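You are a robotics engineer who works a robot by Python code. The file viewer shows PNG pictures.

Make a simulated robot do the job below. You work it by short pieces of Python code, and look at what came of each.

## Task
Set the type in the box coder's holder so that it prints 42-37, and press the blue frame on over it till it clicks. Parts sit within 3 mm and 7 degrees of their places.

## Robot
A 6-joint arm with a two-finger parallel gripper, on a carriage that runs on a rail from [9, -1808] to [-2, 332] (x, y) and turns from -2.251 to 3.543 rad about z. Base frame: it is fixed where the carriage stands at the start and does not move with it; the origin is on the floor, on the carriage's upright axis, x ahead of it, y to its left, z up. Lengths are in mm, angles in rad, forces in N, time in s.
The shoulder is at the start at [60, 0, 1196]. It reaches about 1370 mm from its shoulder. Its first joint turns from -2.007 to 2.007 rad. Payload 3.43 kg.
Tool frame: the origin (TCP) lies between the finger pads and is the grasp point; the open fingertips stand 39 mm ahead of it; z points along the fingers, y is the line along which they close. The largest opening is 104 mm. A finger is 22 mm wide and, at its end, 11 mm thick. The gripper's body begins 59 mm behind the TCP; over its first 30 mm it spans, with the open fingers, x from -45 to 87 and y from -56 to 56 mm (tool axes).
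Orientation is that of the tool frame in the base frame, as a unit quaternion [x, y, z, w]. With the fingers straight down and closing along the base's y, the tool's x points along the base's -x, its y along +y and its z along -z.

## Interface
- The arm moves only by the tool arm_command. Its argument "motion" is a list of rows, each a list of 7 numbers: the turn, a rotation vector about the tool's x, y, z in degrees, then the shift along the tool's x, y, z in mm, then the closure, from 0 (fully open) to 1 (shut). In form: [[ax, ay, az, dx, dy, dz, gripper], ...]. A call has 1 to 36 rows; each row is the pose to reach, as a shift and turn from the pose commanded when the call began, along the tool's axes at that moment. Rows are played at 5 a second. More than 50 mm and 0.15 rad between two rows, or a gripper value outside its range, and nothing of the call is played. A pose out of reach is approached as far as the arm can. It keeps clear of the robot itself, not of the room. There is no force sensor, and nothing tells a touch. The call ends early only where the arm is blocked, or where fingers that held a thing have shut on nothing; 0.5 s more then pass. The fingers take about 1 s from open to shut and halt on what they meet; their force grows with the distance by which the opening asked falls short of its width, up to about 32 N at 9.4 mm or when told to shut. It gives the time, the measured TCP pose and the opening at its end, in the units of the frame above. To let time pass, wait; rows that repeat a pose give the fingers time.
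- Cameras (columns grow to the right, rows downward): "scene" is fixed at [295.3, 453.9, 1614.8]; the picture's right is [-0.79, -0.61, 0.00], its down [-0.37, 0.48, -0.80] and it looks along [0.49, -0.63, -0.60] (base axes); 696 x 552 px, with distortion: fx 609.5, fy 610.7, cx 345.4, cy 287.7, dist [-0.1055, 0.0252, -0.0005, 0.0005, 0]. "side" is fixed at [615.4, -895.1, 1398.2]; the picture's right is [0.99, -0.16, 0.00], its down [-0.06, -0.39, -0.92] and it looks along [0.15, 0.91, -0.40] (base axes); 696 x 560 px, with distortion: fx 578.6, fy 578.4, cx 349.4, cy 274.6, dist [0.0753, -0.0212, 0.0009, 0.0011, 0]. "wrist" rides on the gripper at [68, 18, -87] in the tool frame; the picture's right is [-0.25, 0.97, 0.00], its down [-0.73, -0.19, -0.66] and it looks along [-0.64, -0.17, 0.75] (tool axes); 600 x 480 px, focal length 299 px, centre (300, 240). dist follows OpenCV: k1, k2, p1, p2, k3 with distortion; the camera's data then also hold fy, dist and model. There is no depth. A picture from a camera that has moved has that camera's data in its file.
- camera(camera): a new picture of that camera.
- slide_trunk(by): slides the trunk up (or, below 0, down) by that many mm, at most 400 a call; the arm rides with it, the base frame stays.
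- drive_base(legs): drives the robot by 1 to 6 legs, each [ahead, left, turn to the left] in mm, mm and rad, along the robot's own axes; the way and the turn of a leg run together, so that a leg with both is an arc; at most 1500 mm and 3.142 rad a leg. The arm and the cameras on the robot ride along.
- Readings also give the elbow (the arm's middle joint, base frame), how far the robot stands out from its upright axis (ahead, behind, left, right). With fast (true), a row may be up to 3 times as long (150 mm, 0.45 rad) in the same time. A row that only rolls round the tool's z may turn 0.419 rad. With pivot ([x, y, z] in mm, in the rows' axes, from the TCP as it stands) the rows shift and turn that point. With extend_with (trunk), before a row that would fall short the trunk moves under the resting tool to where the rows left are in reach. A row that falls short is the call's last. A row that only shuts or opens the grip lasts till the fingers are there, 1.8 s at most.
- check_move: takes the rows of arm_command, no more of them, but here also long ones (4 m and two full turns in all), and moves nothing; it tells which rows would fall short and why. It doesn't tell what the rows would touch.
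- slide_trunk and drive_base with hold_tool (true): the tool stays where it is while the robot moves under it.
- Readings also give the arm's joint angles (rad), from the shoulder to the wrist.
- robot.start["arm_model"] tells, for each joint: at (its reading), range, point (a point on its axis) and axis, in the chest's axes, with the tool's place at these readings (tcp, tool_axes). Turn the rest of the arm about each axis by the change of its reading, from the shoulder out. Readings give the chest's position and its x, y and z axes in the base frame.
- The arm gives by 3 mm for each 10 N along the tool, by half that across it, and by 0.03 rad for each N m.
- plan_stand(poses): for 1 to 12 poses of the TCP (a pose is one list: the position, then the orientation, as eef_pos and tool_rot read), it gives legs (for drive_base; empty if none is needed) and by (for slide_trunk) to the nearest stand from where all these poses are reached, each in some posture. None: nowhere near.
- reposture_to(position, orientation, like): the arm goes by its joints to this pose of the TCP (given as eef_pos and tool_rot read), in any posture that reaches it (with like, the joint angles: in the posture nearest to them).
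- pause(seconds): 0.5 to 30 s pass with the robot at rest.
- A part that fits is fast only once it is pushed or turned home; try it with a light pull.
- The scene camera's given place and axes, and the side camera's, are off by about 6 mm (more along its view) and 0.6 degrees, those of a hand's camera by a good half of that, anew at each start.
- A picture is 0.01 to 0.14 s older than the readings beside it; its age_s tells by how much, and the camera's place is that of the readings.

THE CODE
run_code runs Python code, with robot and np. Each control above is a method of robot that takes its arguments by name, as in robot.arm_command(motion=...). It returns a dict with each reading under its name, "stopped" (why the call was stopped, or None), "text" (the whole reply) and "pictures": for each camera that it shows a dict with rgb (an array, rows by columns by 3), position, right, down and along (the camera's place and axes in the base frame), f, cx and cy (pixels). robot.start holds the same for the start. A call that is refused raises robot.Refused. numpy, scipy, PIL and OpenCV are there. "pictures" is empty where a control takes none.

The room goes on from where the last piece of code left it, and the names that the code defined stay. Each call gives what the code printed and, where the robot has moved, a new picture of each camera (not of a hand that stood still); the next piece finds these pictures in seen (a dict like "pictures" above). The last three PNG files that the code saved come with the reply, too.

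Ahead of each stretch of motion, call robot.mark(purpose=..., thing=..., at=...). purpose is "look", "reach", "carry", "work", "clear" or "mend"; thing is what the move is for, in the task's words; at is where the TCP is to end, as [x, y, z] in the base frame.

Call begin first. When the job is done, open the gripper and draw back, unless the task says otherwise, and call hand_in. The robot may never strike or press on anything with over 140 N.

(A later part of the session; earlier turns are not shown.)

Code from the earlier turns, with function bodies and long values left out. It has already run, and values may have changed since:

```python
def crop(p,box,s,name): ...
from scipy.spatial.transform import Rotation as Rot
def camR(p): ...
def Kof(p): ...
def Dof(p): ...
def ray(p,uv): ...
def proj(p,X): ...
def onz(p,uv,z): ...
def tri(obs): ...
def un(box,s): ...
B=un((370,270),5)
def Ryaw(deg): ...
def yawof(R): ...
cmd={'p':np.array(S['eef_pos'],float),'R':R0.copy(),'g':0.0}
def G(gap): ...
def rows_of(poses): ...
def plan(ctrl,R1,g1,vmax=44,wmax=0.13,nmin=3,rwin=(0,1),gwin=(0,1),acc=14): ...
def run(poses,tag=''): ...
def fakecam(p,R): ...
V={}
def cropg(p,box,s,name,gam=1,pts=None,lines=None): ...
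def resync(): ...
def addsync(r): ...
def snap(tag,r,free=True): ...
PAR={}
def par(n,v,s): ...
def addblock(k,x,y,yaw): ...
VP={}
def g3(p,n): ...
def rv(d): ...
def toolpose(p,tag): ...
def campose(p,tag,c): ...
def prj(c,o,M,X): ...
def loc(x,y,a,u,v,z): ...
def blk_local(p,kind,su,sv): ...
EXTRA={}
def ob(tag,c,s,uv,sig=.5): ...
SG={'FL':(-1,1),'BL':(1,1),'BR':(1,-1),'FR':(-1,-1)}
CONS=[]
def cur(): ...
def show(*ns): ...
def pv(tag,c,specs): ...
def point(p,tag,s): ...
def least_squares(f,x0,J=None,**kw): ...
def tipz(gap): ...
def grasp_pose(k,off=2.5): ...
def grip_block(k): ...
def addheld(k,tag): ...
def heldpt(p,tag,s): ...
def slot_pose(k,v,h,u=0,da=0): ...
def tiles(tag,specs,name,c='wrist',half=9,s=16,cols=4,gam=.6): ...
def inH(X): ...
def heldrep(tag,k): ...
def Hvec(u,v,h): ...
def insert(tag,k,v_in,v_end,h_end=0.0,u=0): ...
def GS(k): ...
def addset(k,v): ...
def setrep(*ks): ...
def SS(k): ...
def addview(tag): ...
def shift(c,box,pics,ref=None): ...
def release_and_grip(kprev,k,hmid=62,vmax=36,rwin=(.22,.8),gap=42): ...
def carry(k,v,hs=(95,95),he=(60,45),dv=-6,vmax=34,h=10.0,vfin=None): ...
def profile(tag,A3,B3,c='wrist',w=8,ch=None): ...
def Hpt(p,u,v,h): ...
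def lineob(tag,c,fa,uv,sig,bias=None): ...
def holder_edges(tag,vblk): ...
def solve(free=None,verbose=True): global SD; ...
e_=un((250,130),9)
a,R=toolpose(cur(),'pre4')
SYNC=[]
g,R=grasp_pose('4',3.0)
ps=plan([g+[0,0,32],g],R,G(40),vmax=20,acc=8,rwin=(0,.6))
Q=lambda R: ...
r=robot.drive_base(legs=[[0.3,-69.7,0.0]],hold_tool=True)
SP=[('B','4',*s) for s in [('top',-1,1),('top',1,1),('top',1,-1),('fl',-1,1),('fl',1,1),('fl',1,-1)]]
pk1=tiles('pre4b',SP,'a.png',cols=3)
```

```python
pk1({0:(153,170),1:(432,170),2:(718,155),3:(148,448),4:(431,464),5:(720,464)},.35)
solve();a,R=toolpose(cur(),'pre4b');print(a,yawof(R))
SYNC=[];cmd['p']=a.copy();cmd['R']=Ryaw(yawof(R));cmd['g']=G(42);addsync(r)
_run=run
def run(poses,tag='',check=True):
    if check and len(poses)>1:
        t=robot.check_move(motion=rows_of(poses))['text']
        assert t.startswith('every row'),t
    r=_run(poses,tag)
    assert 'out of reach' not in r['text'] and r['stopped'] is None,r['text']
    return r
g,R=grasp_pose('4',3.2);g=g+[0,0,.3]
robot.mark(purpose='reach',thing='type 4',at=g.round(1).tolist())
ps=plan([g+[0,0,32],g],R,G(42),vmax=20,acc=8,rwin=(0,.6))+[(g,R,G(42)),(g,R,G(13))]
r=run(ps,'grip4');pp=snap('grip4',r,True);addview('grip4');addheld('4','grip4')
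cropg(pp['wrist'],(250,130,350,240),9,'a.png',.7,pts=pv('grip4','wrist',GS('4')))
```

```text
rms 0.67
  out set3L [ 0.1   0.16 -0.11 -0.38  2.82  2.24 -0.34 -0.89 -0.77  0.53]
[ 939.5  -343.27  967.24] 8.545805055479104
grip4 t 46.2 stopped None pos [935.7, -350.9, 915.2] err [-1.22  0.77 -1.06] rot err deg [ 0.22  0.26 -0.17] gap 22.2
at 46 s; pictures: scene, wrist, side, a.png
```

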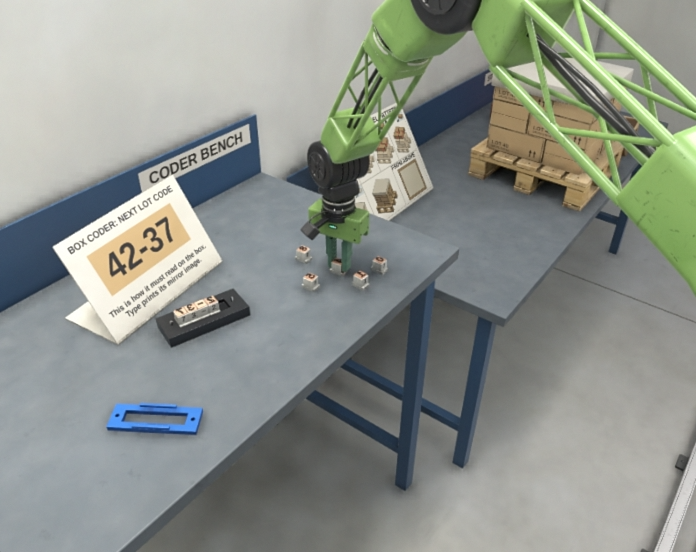

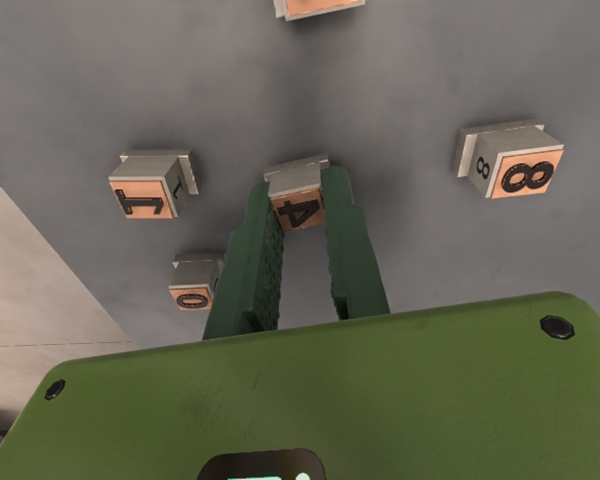

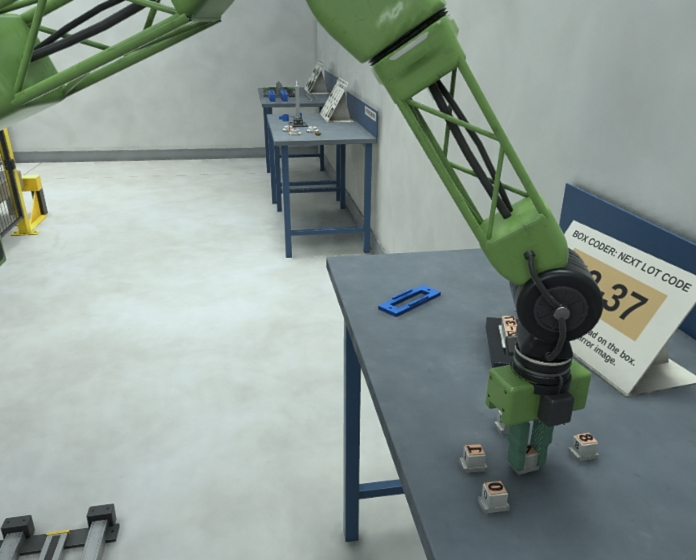

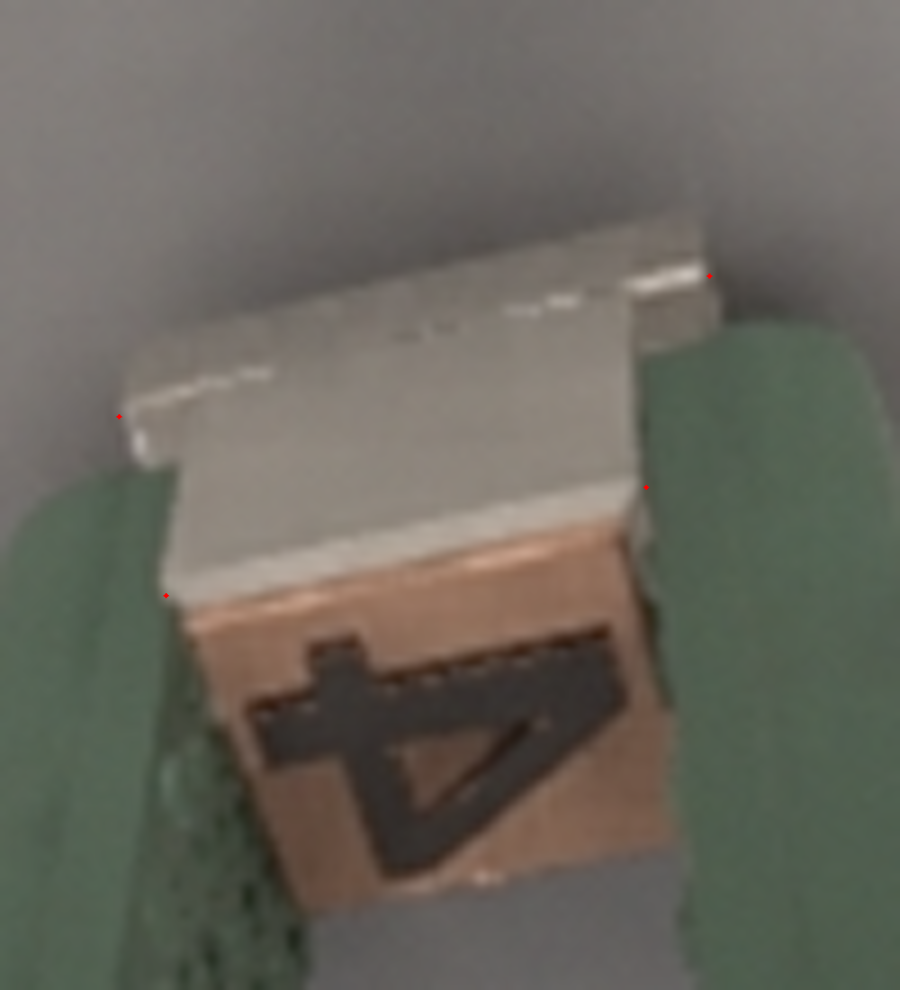

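```python
e_=un((250,130),9)
for s,u in zip(GS('4'),[(161,579),(642,473),(119,406),(705,264)]): ob('grip4','wrist',s,e_(*u),.4)
def cx4(p):
    a,R=toolpose(p,'grip4');return ((R.T@(np.array([p['b4x'],p['b4y'],p['zt']])-a))[0]-p['g4_t0'])/.2
CONS.append(cx4)
solve();show('g4*');resync()
ps=carry('4',-42.7,hs=(90,85),he=(50,45),dv=-4,vmax=38,h=10.3,vfin=-39.7)
r=run(ps,'hov4');pp=snap('hov4',r);addview('hov4');addset('3g',20.4);addset('-g',.6);addset('2g',-19.3)
for j in range(3): PAR[f'hov4_t{j}'][2]=1.2
cropg(pp['wrist'],(190,0,400,270),4,'a.png',.6)
pk1=tiles('hov4',[('H','top',1,-1),('S','3g','top',-1,1),('S','-g','fl',1,1),('S','2g','fl',1,1)]+GS('4')+[('S','2g','fl',1,-1),('G','4','bot',1,1)],'b.png')
cropg(pp['side'],(480,305,550,385),14,'c.png',.6,pts=pv('hov4','side',[('G','4','bot',-1,-1),('G','4','bot',1,-1),('H','pk',-1,-1),('H','pk',1,-1)]))
```

```text
rms 0.66
  out set3L [ 0.11  0.16 -0.11 -0.38  2.81  2.23 -0.34 -0.89 -0.77  0.53]
g4_t0=2.45±0.34  g4_t1=-0.01±0.15  g4_t2=34.82±0.65  g4_r0=-0.06±0.25  g4_r1=-0.33±0.42  g4_r2=-0.00±0.25
resync [ 0.25  0.25 -0.07] [-0.88  0.08 -0.96] res [[0.3, -0.7, 0.1], [-0.3, 0.7, -0.1]]
[[-15.0, -295.0, -10.0, 10.0], [-15.0, -295.0, 1.0, 10.0], [-14.0, -293.0, 19.0, 8.0], [-14.0, -281.0, 42.0, 5.0], [-12.0, -252.0, 56.0, 2.0], [-10.0, -217.0, 60.0, -1.0], [-8.0, -181.0, 61.0, -4.0], [-6.0, -146.0, 59.0, -8.0], [-4.0, -111.0, 56.0, -11.0], [-2.0, -78.0, 50.0, -14.0], [-1.0, -55.0, 40.0, -16.0], [-0.0, -44.0, 25.0, -17.0], [-0.0, -43.0, 14.0, -17.0], [0.0, -43.0, 10.0, -17.0]]
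hov4 t 49.3 stopped None pos [1024.2, -113.8, 938.1] err [-0.01  1.43 -1.64] rot err deg [ 0.3  -0.21  0.03] gap 22.2
at 49 s; pictures: scene, wrist, side, a.png, b.png, c.png
```

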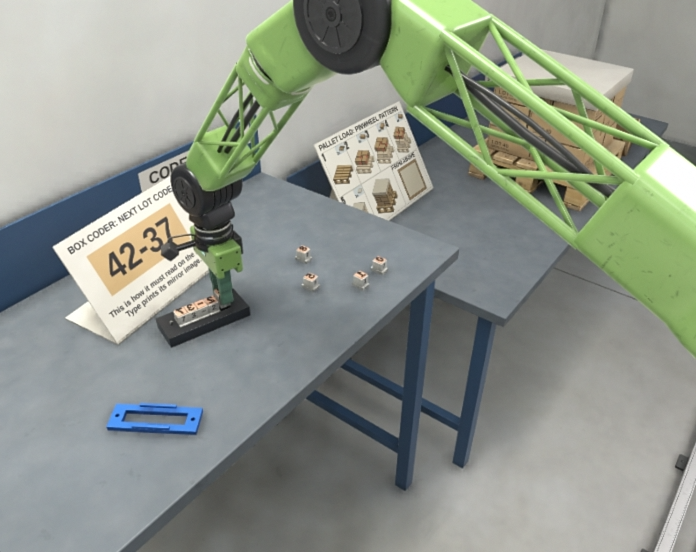

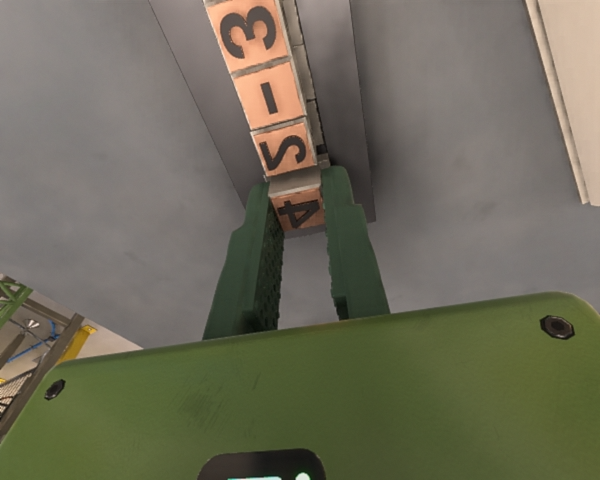

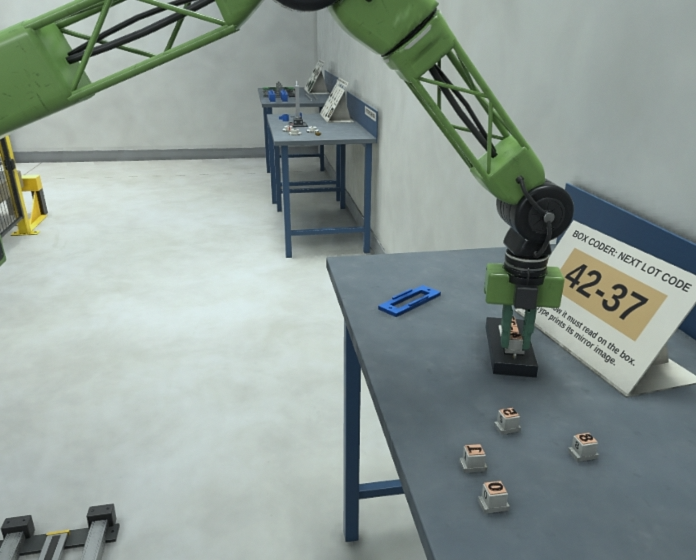

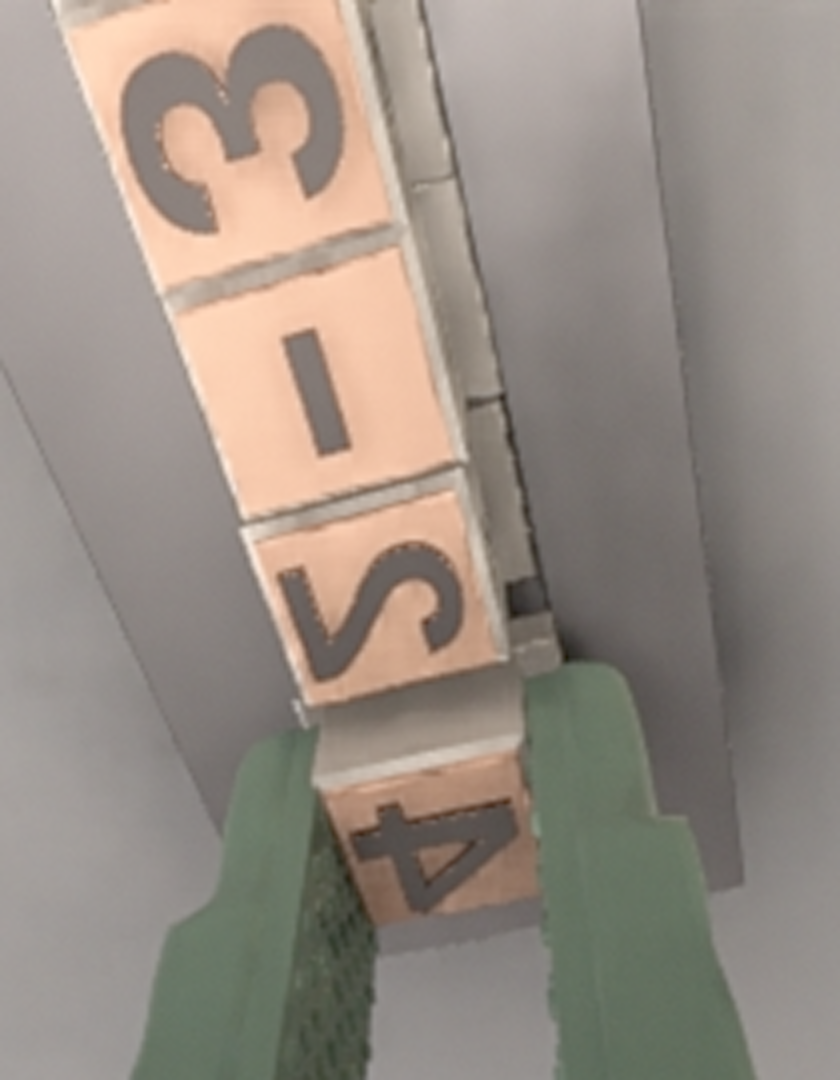

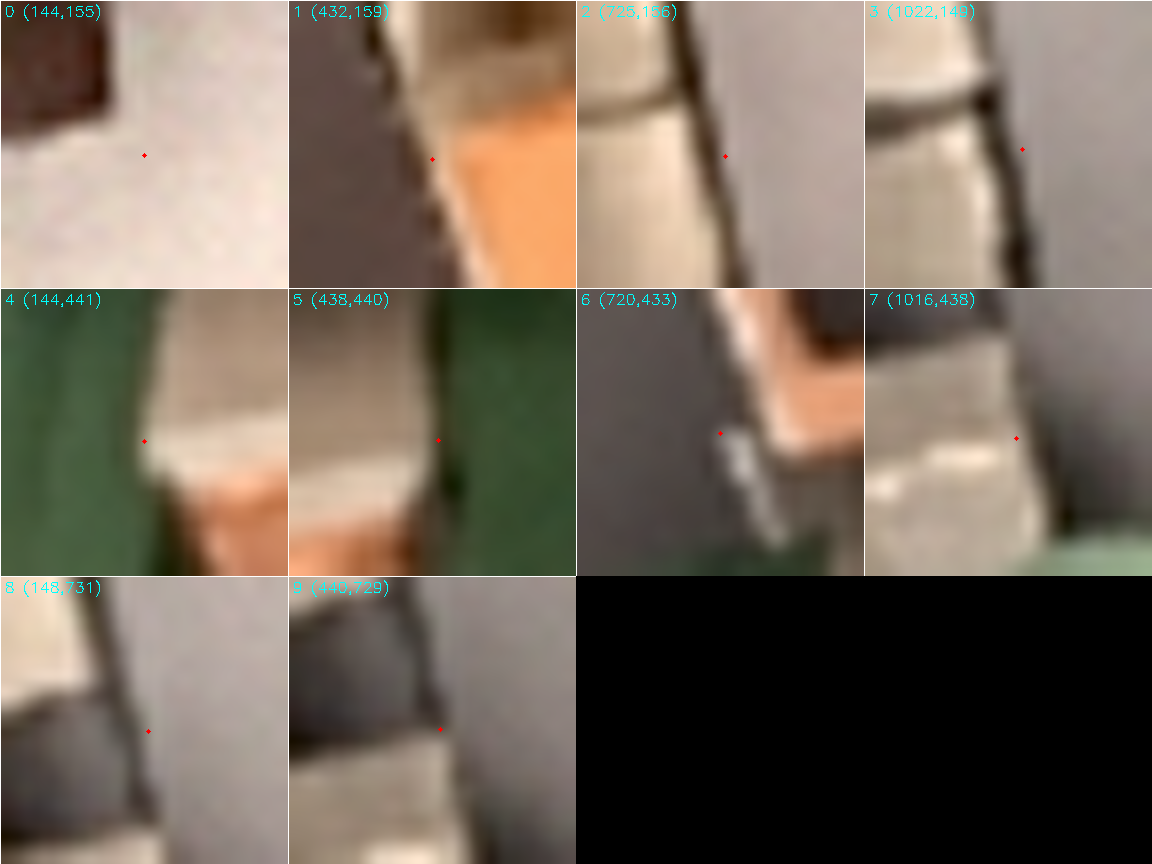

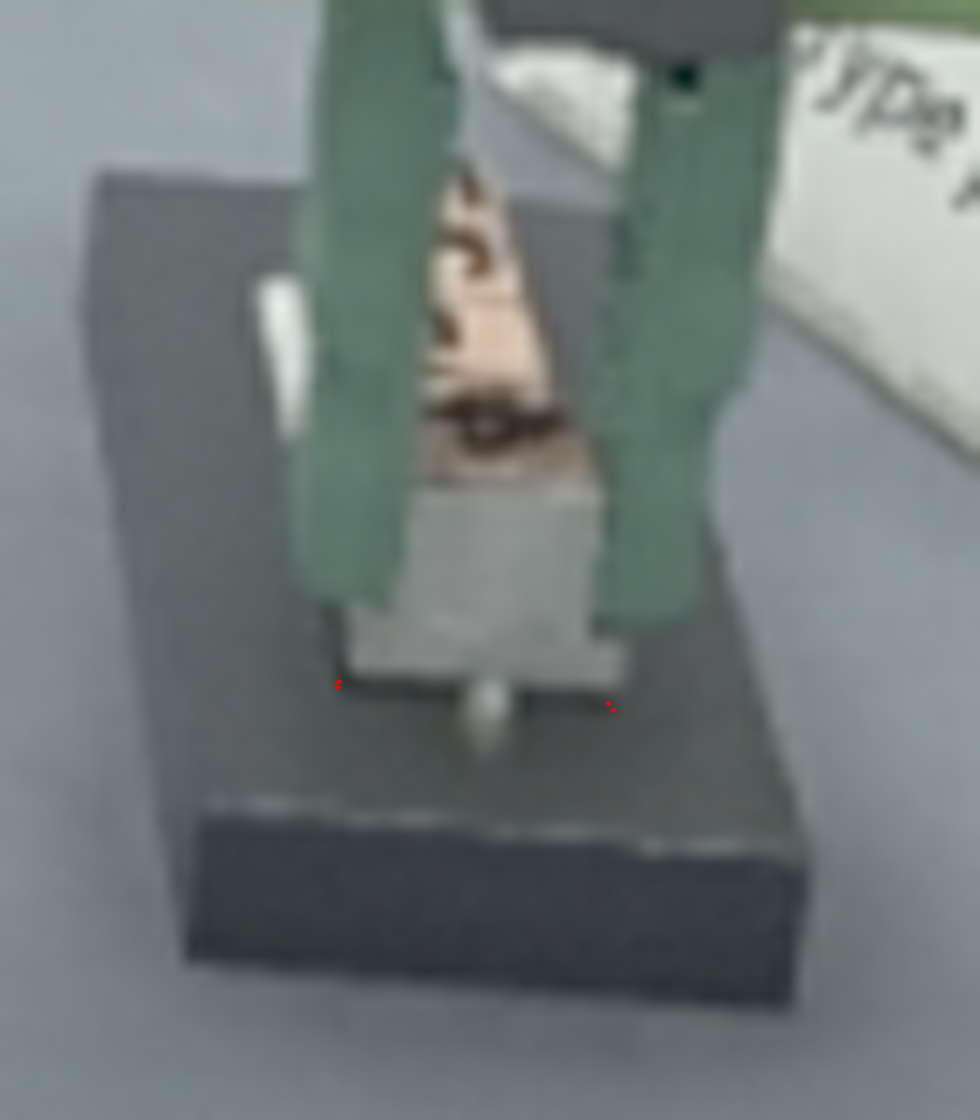

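```python
pk1({0:(112,122),1:(395,84),2:(682,104),3:(975,117),4:(141,441),5:(434,441),6:(719,430),7:(1016,440),8:(99,688),9:(443,733)},.3)
e_=un((190,0),4);ob('hov4','wrist',('S','2g','top',-1,1),e_(240,528),.4);ob('hov4','wrist',('S','2g','top',1,1),e_(461,467),.4)
CONS.append(lambda p:[(p['b-gx']-p['b-fx'])/.15,(p['b-gy']-p['b-fy'])/.15,(p['b3gx']-p['b3fx'])/.15,(p['b3gy']-p['b3fy'])/.15])
solve();holder_edges('hov4',-42.5);solve();setrep('3g','-g','2g');heldrep('hov4','4');show('hov4*','g4*','bw','PL','PW','fd')
a,R=toolpose(cur(),'hov4');print(a-cmd['p'],np.degrees(Rot.from_matrix(R@cmd['R'].T).as_rotvec()))
```

```text
rms 0.66
  out set3L [ 0.11  0.16 -0.11 -0.38  2.83  2.24 -0.34 -0.91 -0.79  0.53]
hov4 [('eL', 8, np.float64(0.3), np.float64(12.5)), ('eL', 20, np.float64(0.2), np.float64(15.8)), ('eL', 32, np.float64(0.1), np.float64(17.7)), ('eL', 44, np.float64(-0.0), np.float64(19.7)), ('eR', -25, np.float64(-0.1), np.float64(6.9)), ('eR', -8, np.float64(0.6), np.float64(7.5)), ('eR', 8, np.float64(0.1), np.float64(9.8)), ('eR', 24, np.float64(0.1), np.float64(14.5)), ('eR', 40, np.float64(-0.1), np.float64(23.2)), ('eP', 17, np.float64(-0.9), np.float64(35.6)), ('eP', 34, np.float64(-0.4), np.float64(34.9))]
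rms 0.66
  out set3L [ 0.05  0.11 -0.16 -0.42  2.87  2.28 -0.31 -0.88 -0.77  0.72]
3g [-0.14 20.54] -1.17
-g [-0.07  0.78] 0.18
2g [ -0.35 -19.31] 0.01
foot corners (u,v,h) [[-14.83, -32.03, 10.28], [15.62, -32.01, 10.38], [15.64, -51.82, 10.36], [-14.82, -51.85, 10.25]] centre [  0.4  -41.93  10.32] yaw 0.05
PL=101.01±0.21  PW=31.22±0.09  bw=19.82±0.07  fd=30.45±0.09  g4_t0=2.47±0.29  g4_t1=-0.02±0.12  g4_t2=34.74±0.59  g4_r0=-0.17±0.20  g4_r1=-0.39±0.30  g4_r2=0.05±0.20  hov4_t0=0.50±0.25  hov4_r0=0.15±0.14  hov4_t1=-1.08±0.33  hov4_r1=0.02±0.15  hov4_t2=1.51±0.27  hov4_r2=0.06±0.09  hov4_g=0.00±0.30
[ 0.49  0.35 -0.14] [ 0.44 -0.16  0.11]
at 49 s; pictures: none, as the robot has not moved
```

```python
c,ya=heldrep('hov4','4');c0=cmd['p'].copy();R=cmd['R'].copy();gg=cmd['g']
at=lambda v,h:(c0+Hvec(0-c[0],v-c[1],h-c[2]),R,gg)
ps=[at(-40.2,10.1),at(-39.2,9.6),at(-39.2,8.3),at(-39.3,6.5),at(-39.3,4),at(-39.3,1.5),at(-39.3,0)]
robot.mark(purpose='carry',thing='type 4',at=ps[-1][0].round(1).tolist())
r=run(ps,'set4');pp=snap('set4',r,False);addview('set4')
cropg(pp['wrist'],(190,0,400,270),4,'a.png',.6)
cropg(pp['side'],(480,305,550,385),14,'b.png',.6)
cropg(V['grip3'][0]['wrist'],(0,0,160,240),5,'c.png',.7)
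```

```text
foot corners (u,v,h) [[-14.83, -32.03, 10.28], [15.62, -32.01, 10.38], [15.64, -51.82, 10.36], [-14.82, -51.85, 10.25]] centre [  0.4  -41.93  10.32] yaw 0.05
set4 t 51.1 stopped None pos [1025.3, -111.6, 929.7] err [0.69 1.   0.27] rot err deg [-0.2   0.28  0.03] gap 22.2
at 51 s; pictures: scene, wrist, side, a.png, b.png, c.png
```

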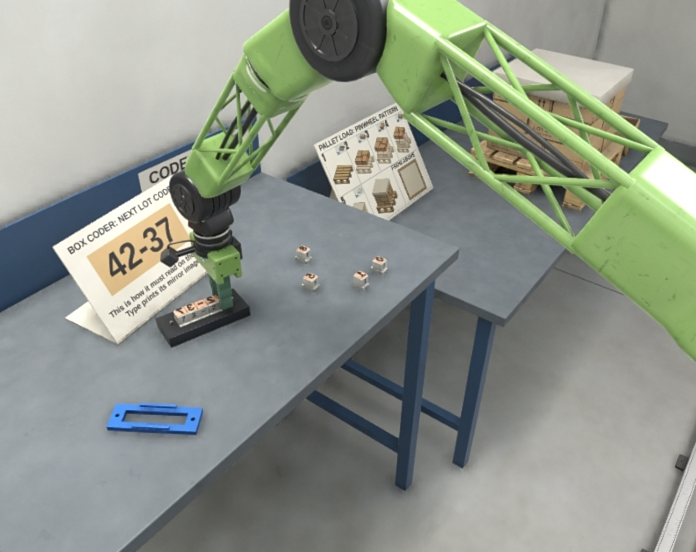

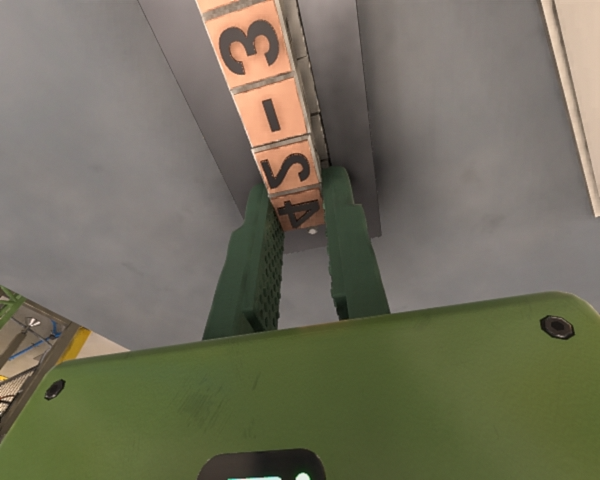

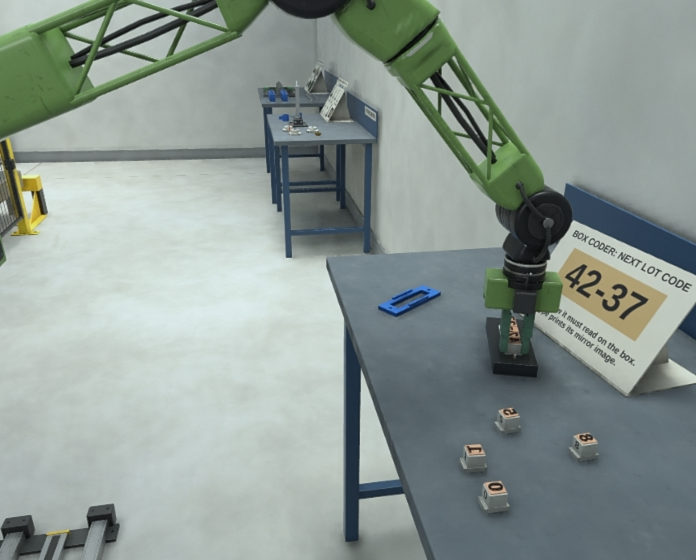

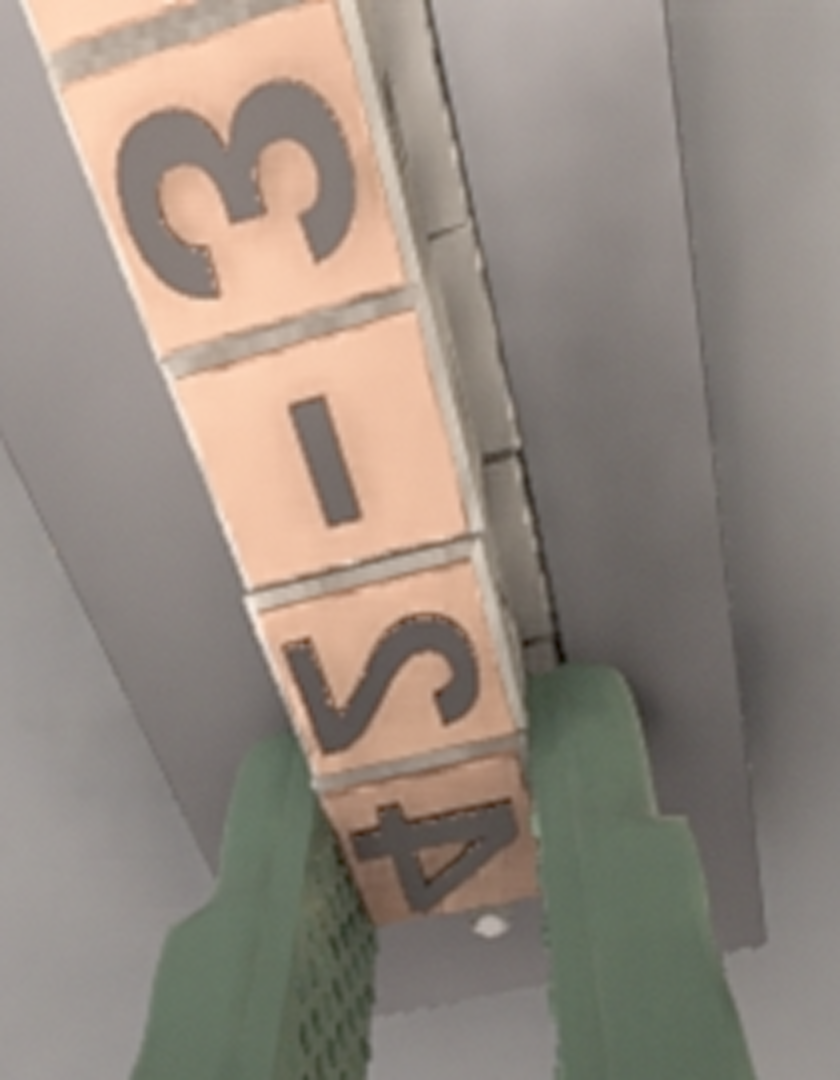

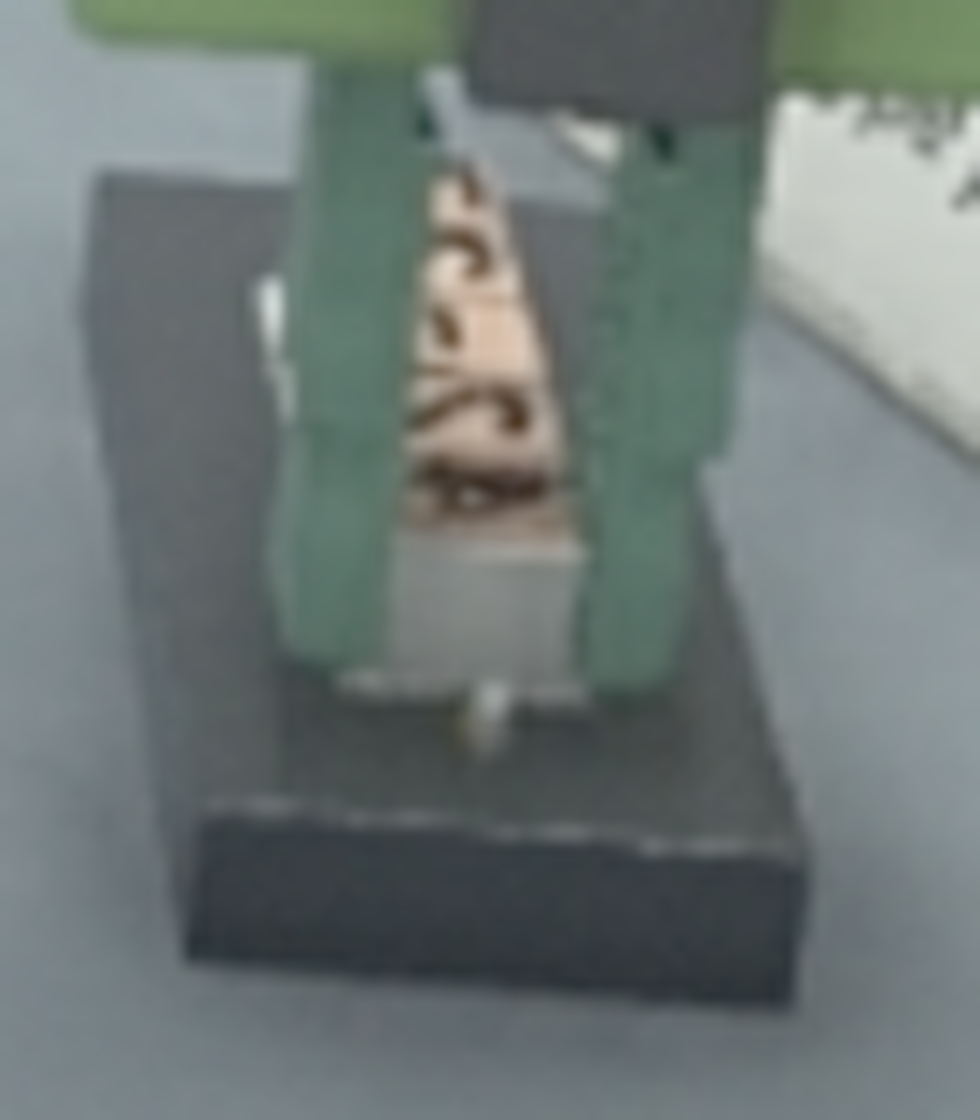

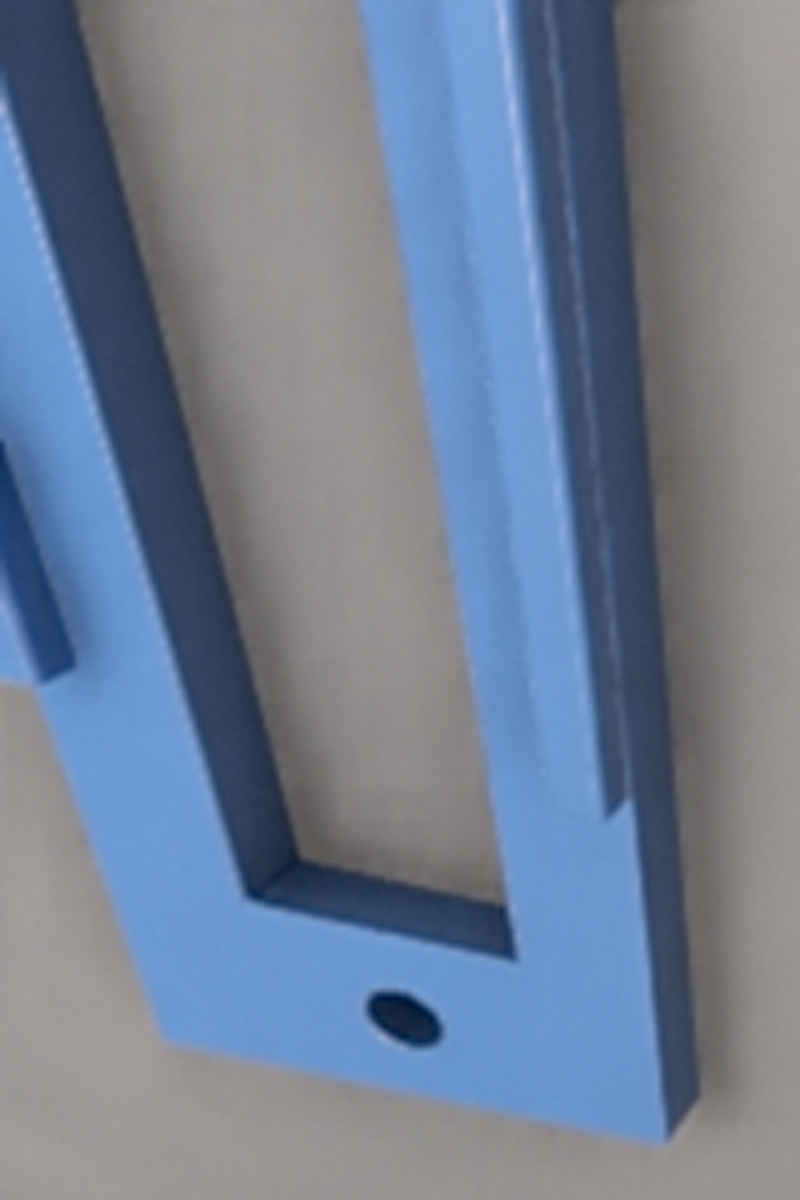

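```python
for n,v,s in [('rx',915,20),('ry',139,20),('ra',-55,10),('FL',142,20),('FW',53,10),('Ft',8,4),('WL',101,10),('WW',24,5),('FS',61,3),('RL',60,10),('Rh',4,3),('Rw',5,3)]: par(n,v,s)
def fr_local(p,kind,su,sv):
    u,v,z={'top':(p['FW'],p['FL'],p['Ft']),'bot':(p['FW'],p['FL'],0),'wt':(p['WW'],p['WL'],p['Ft']),'wb':(p['WW'],p['WL'],0),'hole':(0,2*p['FS'],p['Ft']),
      'ro':(p['FW'],p['RL'],p['Ft']+p['Rh']),'rob':(p['FW'],p['RL'],p['Ft']),'ri':(p['FW']-2*p['Rw'],p['RL'],p['Ft']+p['Rh']),'rib':(p['FW']-2*p['Rw'],p['RL'],p['Ft'])}[kind]
    return su*u/2,sv*v/2,z
def frpt(p,tag,s):
    u,v,z=fr_local(p,*s[1:]);return loc(p['rx'],p['ry'],p['ra'],u,v,p['zt']+z)
EXTRA['R']=frpt
e_=un((0,0),5)
for s,u in [(('top',1,-1),(667,1146)),(('top',-1,-1),(160,1039)),(('bot',1,-1),(702,1093)),(('wt',-1,-1),(246,898)),(('wt',1,-1),(519,962)),(('wb',-1,-1),(300,858)),(('hole',0,-1),(404,1019)),(('ro',1,-1),(607,822)),(('rob',1,-1),(629,793)),(('ri',-1,-1),(43,686)),(('rib',-1,-1),(76,667))]: ob('grip3','wrist',('R',*s),e_(*u),.5)
e_=un((100,350),10)
for s,u in [(('top',1,1),(166,536)),(('top',1,-1),(1027,578)),(('top',-1,-1),(961,820)),(('top',-1,1),(64,770)),(('wt',1,1),(256,603)),(('wt',1,-1),(880,632)),(('wt',-1,1),(213,712)),(('wt',-1,-1),(846,747)),(('hole',0,1),(173,654)),(('hole',0,-1),(929,690))]: ob('start','scene',('R',*s),e_(*u),.6)
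ob('start','side',('R','hole',0,-1),B(101,188),.7);ob('start','side',('R','hole',0,1),B(294,98),.7)
ob('grip3','wrist',('H','bot',-1,1),(467.5,135.5),1);ob('grip3','wrist',('H','top',-1,1),(490,156),1)
solve();show('r*','F*','W*','R*','pin*','zt')
```

```text
rms 0.66
  out set3L [ 0.05  0.11 -0.16 -0.42  2.86  2.27 -0.31 -0.87 -0.76  0.71]
zt=880.67±0.53  pinS=60.75±0.12  pinH=8.55±0.12  rx=916.74±0.68  ry=138.41±0.55  ra=-54.39±0.21  FL=140.98±0.69  FW=47.80±0.32  Ft=8.47±0.26  WL=101.39±0.67  WW=23.57±0.28  FS=61.01±0.38  RL=59.62±0.74  Rh=4.24±0.28  Rw=4.60±0.29
at 51 s; pictures: none, as the robot has not moved
```

```python
addsync(r)
SYNC[2][2]=toolpose(cur(),'hov4')[0];SYNC[0][2]=toolpose(cur(),'pre4b')[0];resync()
p=cur();c0=cmd['p'].copy();Rp=cmd['R'].copy()
g=np.array([p['rx'],p['ry'],p['zt']+3.6+tipz(47.8)]);R=Ryaw(p['ra'])
robot.mark(purpose='clear',thing='type 4',at=c0.round(1).tolist())
run([(c0,Rp,G(34))],'open4')
robot.mark(purpose='reach',thing='blue frame',at=g.round(1).tolist())
hm=70
ps=plan([c0+[0,0,hm],c0+[0,0,hm],g+[0,0,hm+15],g+[0,0,hm+5],g+[0,0,hm-20],g],R,G(60),vmax=40,acc=8,rwin=(.22,.8),gwin=(.2,.6),wmax=.145)
print([(*(q[0]-c0).round().tolist(),round(yawof(q[1]))) for q in ps])
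ps+=[(g,R,G(60)),(g,R,1.0)]
r=run(ps,'gripF');pp=snap('gripF',r,True);addview('gripF')
cropg(pp['wrist'],(160,0,420,320),4,'a.png',.7,pts=pv('gripF','wrist',[('R',k,a,b) for k in('top','wt','ro') for a in(-1,1) for b in(-1,1)]+[('R','hole',0,1),('R','hole',0,-1)]))
cropg(pp['scene'],(145,275,275,365),8,'b.png',.8)
cropg(pp['side'],(365,255,555,385),6,'c.png',.8)
```

```text
resync [-0.02  0.03 -0.03] [0.42 0.53 0.14] res [[0.3, -0.3, 0.5], [-0.6, 0.1, -0.4], [0.0, -0.2, -0.3], [0.3, 0.5, 0.1]]
open4 t 51.6 stopped None pos [1025.2, -111.5, 929.5] err [ 0.17  0.57 -0.06] rot err deg [-0.2   0.09  0.06] gap 34.3
[(-0.0, 0.0, 4.0, -17), (-0.0, 0.0, 14.0, -17), (-2.0, 4.0, 32.0, -17), (-9.0, 20.0, 49.0, -19), (-21.0, 49.0, 58.0, -23), (-35.0, 82.0, 62.0, -27), (-50.0, 115.0, 63.0, -32), (-64.0, 148.0, 62.0, -38), (-78.0, 181.0, 59.0, -43), (-92.0, 214.0, 52.0, -48), (-104.0, 240.0, 38.0, -52), (-108.0, 250.0, 16.0, -54), (-108.0, 250.0, -2.0, -54), (-108.0, 250.0, -13.0, -54), (-108.0, 250.0, -17.0, -54)]
gripF t 55.8 stopped None pos [916.3, 138.5, 910.9] err [-0.44  0.09 -1.79] rot err deg [-0.11 -0.04  0.14] gap 48.1
at 56 s; pictures: scene, wrist, side, a.png, b.png, c.png
```

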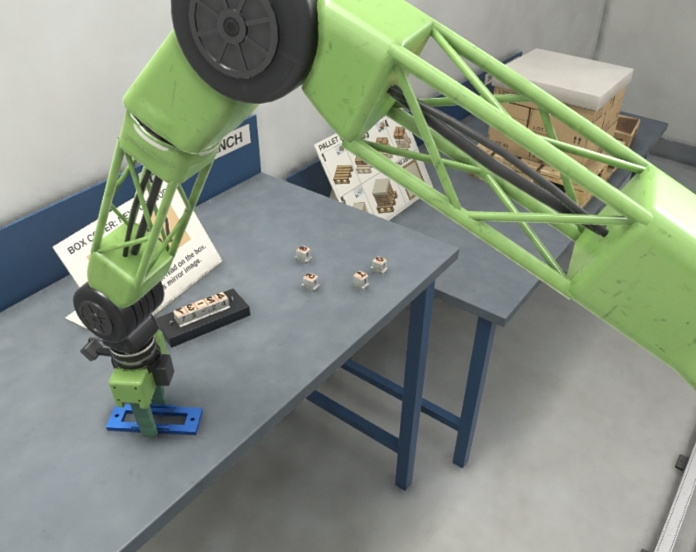

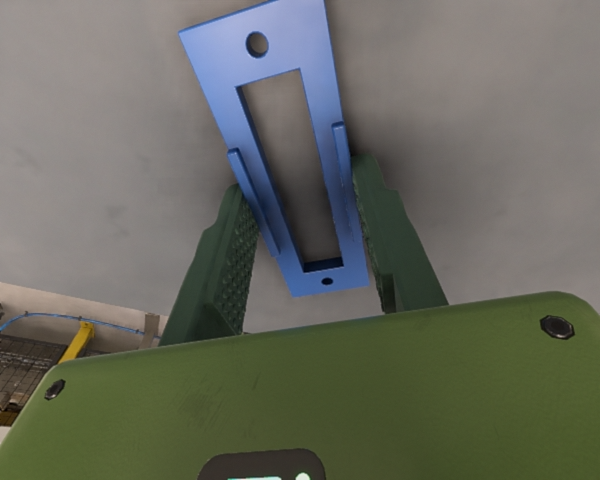

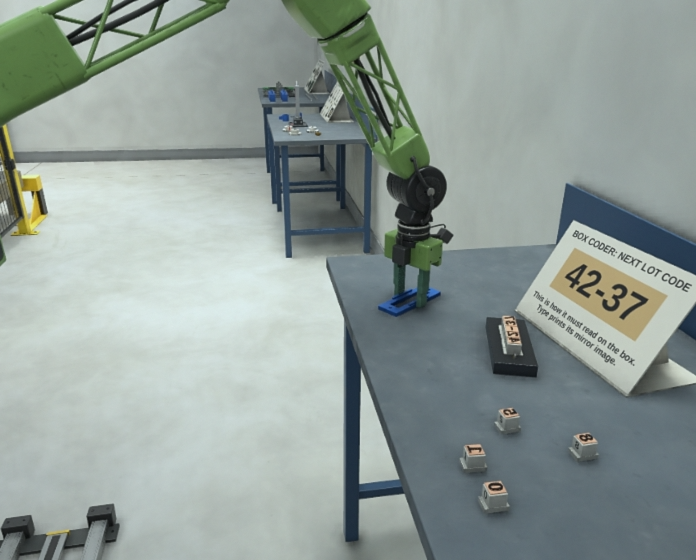

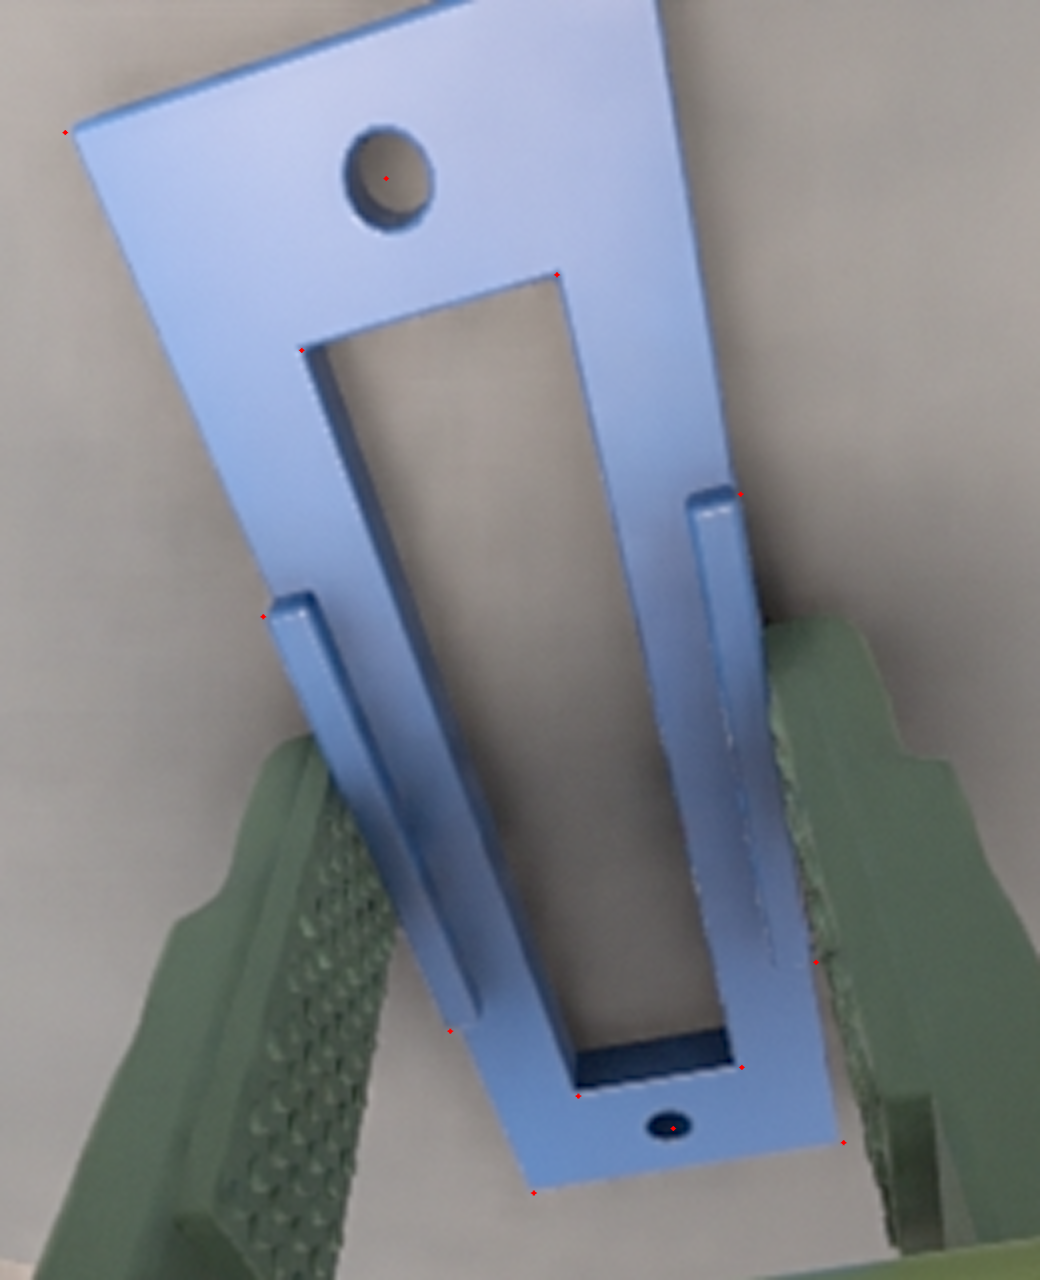

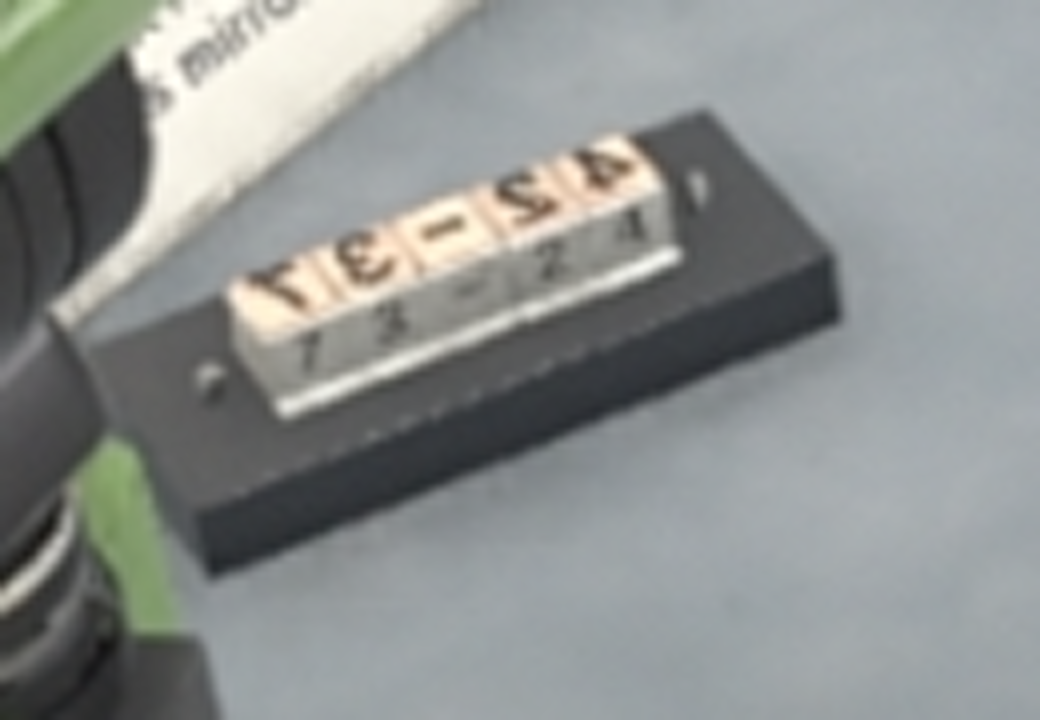

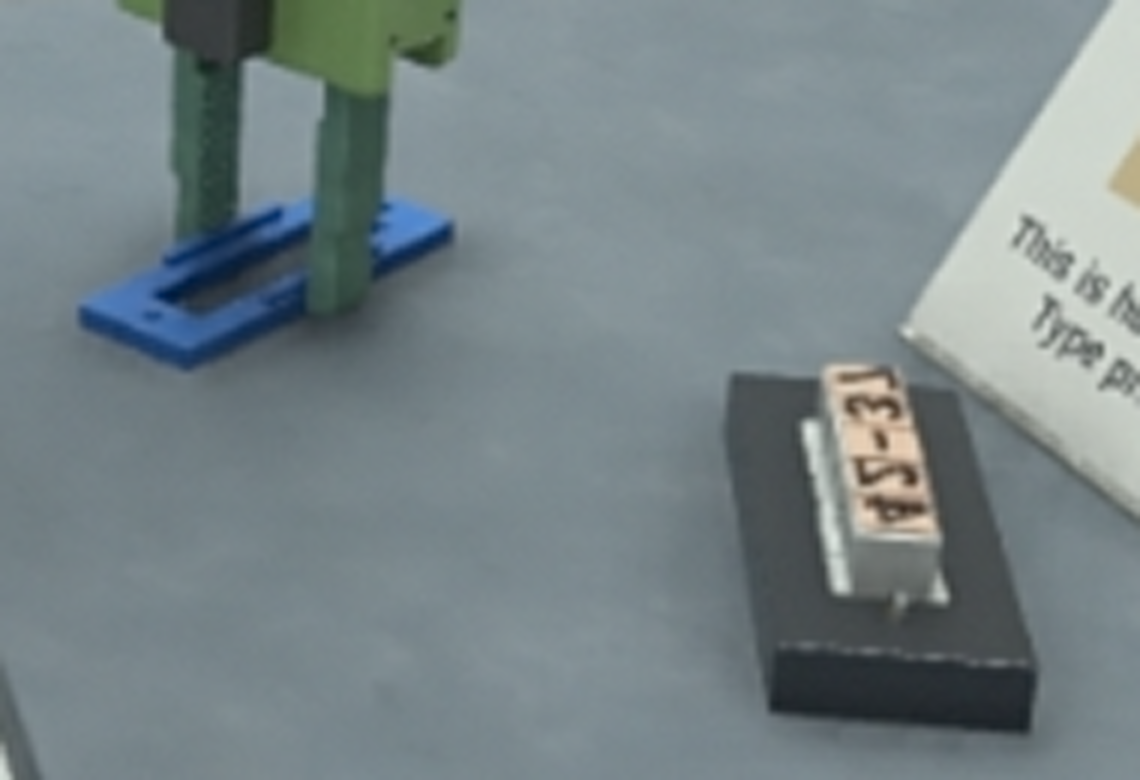

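```python
par('gF_t0',0,2);par('gF_t1',0,.4);par('gF_t2',31,3)
for j,s in enumerate((.4,.5,.3)): par(f'gF_r{j}',0,s)
def heldfr(p,tag,s):
    u,v,z=fr_local(p,*s[2:]);a,R=toolpose(p,tag);k=s[1]
    return a+R@(g3(p,f'g{k}_t')+rv(g3(p,f'g{k}_r'))@np.array([v,u,-z]))
EXTRA['K']=heldfr
CONS.append(lambda p:[(heldfr(p,'gripF',('K','F','bot',a,b))[2]-p['zt']-.1)/.25 for a,b in SG.values()])
def KS(k): return [('K',k,*s) for s in [('wt',-1,1),('wt',1,1),('wt',-1,-1),('wt',1,-1),('wb',-1,-1),('top',-1,1),('top',-1,-1),('top',1,-1),('hole',0,-1),('ro',-1,1),('ri',1,1),('rib',-1,1)]]
pk1=tiles('gripF',KS('F'),'a.png')
```

```text
at 56 s; pictures: a.png
```

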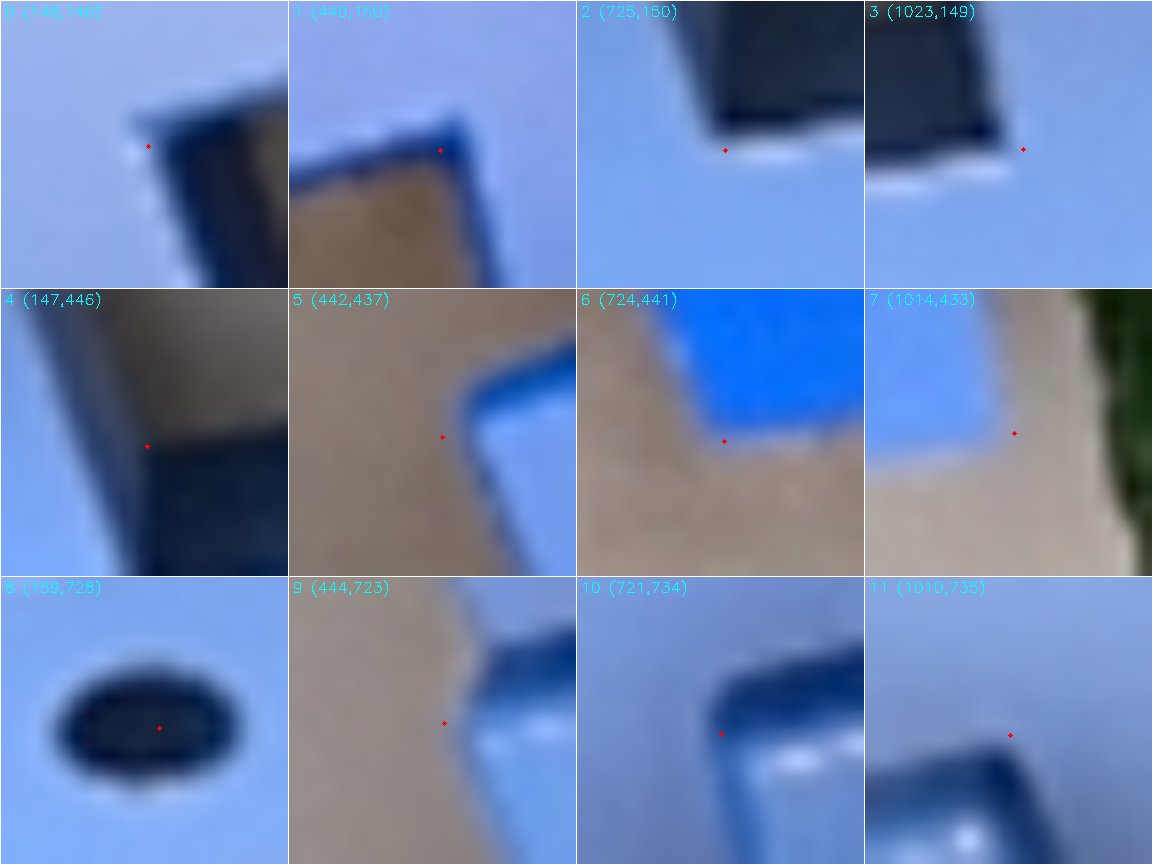

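```python
pk1({0:(140,120),1:(463,118),2:(711,141),3:(1008,150),4:(148,450),5:(457,410),6:(713,440),7:(1004,443),8:(149,726)},.35)
pk1({9:(455,718),10:(707,730),11:(1010,738)},.8)
e_=un((160,0),4);ob('gripF','wrist',('K','F','hole',0,1),e_(389,179),.4)
solve();show('gF*','F*','W*','R*','gripF*')
def frame_pose(h,v=.3,u=0,k='F'):
    p=cur();R=Ryaw(p['hyaw'])@rv(g3(p,f'g{k}_r')*[0,0,1]).T
    return loc(p['hx'],p['hy'],p['hyaw'],u,v,p['zt']+p['Hh']-p['Pd']+h)-R@g3(p,f'g{k}_t'),R
t,R=frame_pose(31.5);c0=cmd['p'].copy()
robot.mark(purpose='carry',thing='blue frame',at=frame_pose(7.3)[0].round(1).tolist())
ps=plan([c0+[0,0,90],c0+[0,0,95],t+[0,0,40],t+[0,0,25],t],R,1.0,vmax=36,acc=8,rwin=(.12,.85))
print(np.array([[*inH(q[0]+q[1]@g3(cur(),'gF_t')),yawof(q[1])] for q in ps]).round().tolist())
r=run(ps,'hovF');pp=snap('hovF',r);addview('hovF')
for j in range(3): PAR[f'hovF_t{j}'][2]=1.2
cropg(pp['wrist'],(160,0,420,320),4,'a.png',.7,pts=pv('hovF','wrist',[('H','top',1,-1),('H','top',-1,-1),('H','pin',0,1),('S','7f','top',-1,1),('S','7f','top',1,1)]))
pk1=tiles('hovF',KS('F'),'b.png')
cropg(pp['side'],(475,290,555,385),12,'c.png',.7)
```

```text
rms 0.67
  out set3L [ 0.05  0.11 -0.16 -0.43  2.85  2.26 -0.31 -0.87 -0.75  0.71]
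FL=140.69±0.49  FW=47.68±0.22  Ft=8.45±0.20  WL=101.58±0.39  WW=23.80±0.15  FS=60.77±0.23  RL=59.29±0.41  Rh=4.33±0.23  Rw=4.63±0.18  gripF_t0=0.00±0.60  gripF_r0=0.06±0.15  gripF_t1=0.00±0.60  gripF_r1=-0.03±0.15  gripF_t2=0.46±0.40  gripF_r2=-0.00±0.17  gripF_g=0.00±0.30  gF_t0=0.38±0.31  gF_t1=0.09±0.11  gF_t2=30.70±0.60  gF_r0=-0.05±0.21  gF_r1=-0.07±0.15  gF_r2=0.31±0.09
[[-178.0, 165.0, -9.0, -54.0], [-178.0, 165.0, 2.0, -54.0], [-177.0, 164.0, 20.0, -51.0], [-171.0, 158.0, 44.0, -48.0], [-151.0, 140.0, 62.0, -44.0], [-127.0, 118.0, 68.0, -39.0], [-103.0, 96.0, 70.0, -35.0], [-79.0, 74.0, 69.0, -30.0], [-56.0, 52.0, 66.0, -26.0], [-32.0, 30.0, 62.0, -22.0], [-14.0, 13.0, 55.0, -19.0], [-3.0, 3.0, 45.0, -17.0], [-0.0, 0.0, 35.0, -17.0], [-0.0, 0.0, 32.0, -17.0]]
hovF t 58.9 stopped None pos [1038.7, -73.6, 956.1] err [ 1.18 -1.36 -0.56] rot err deg [-0.07  0.09 -0.16] gap 48.1
at 59 s; pictures: scene, wrist, side, a.png, b.png, c.png
```

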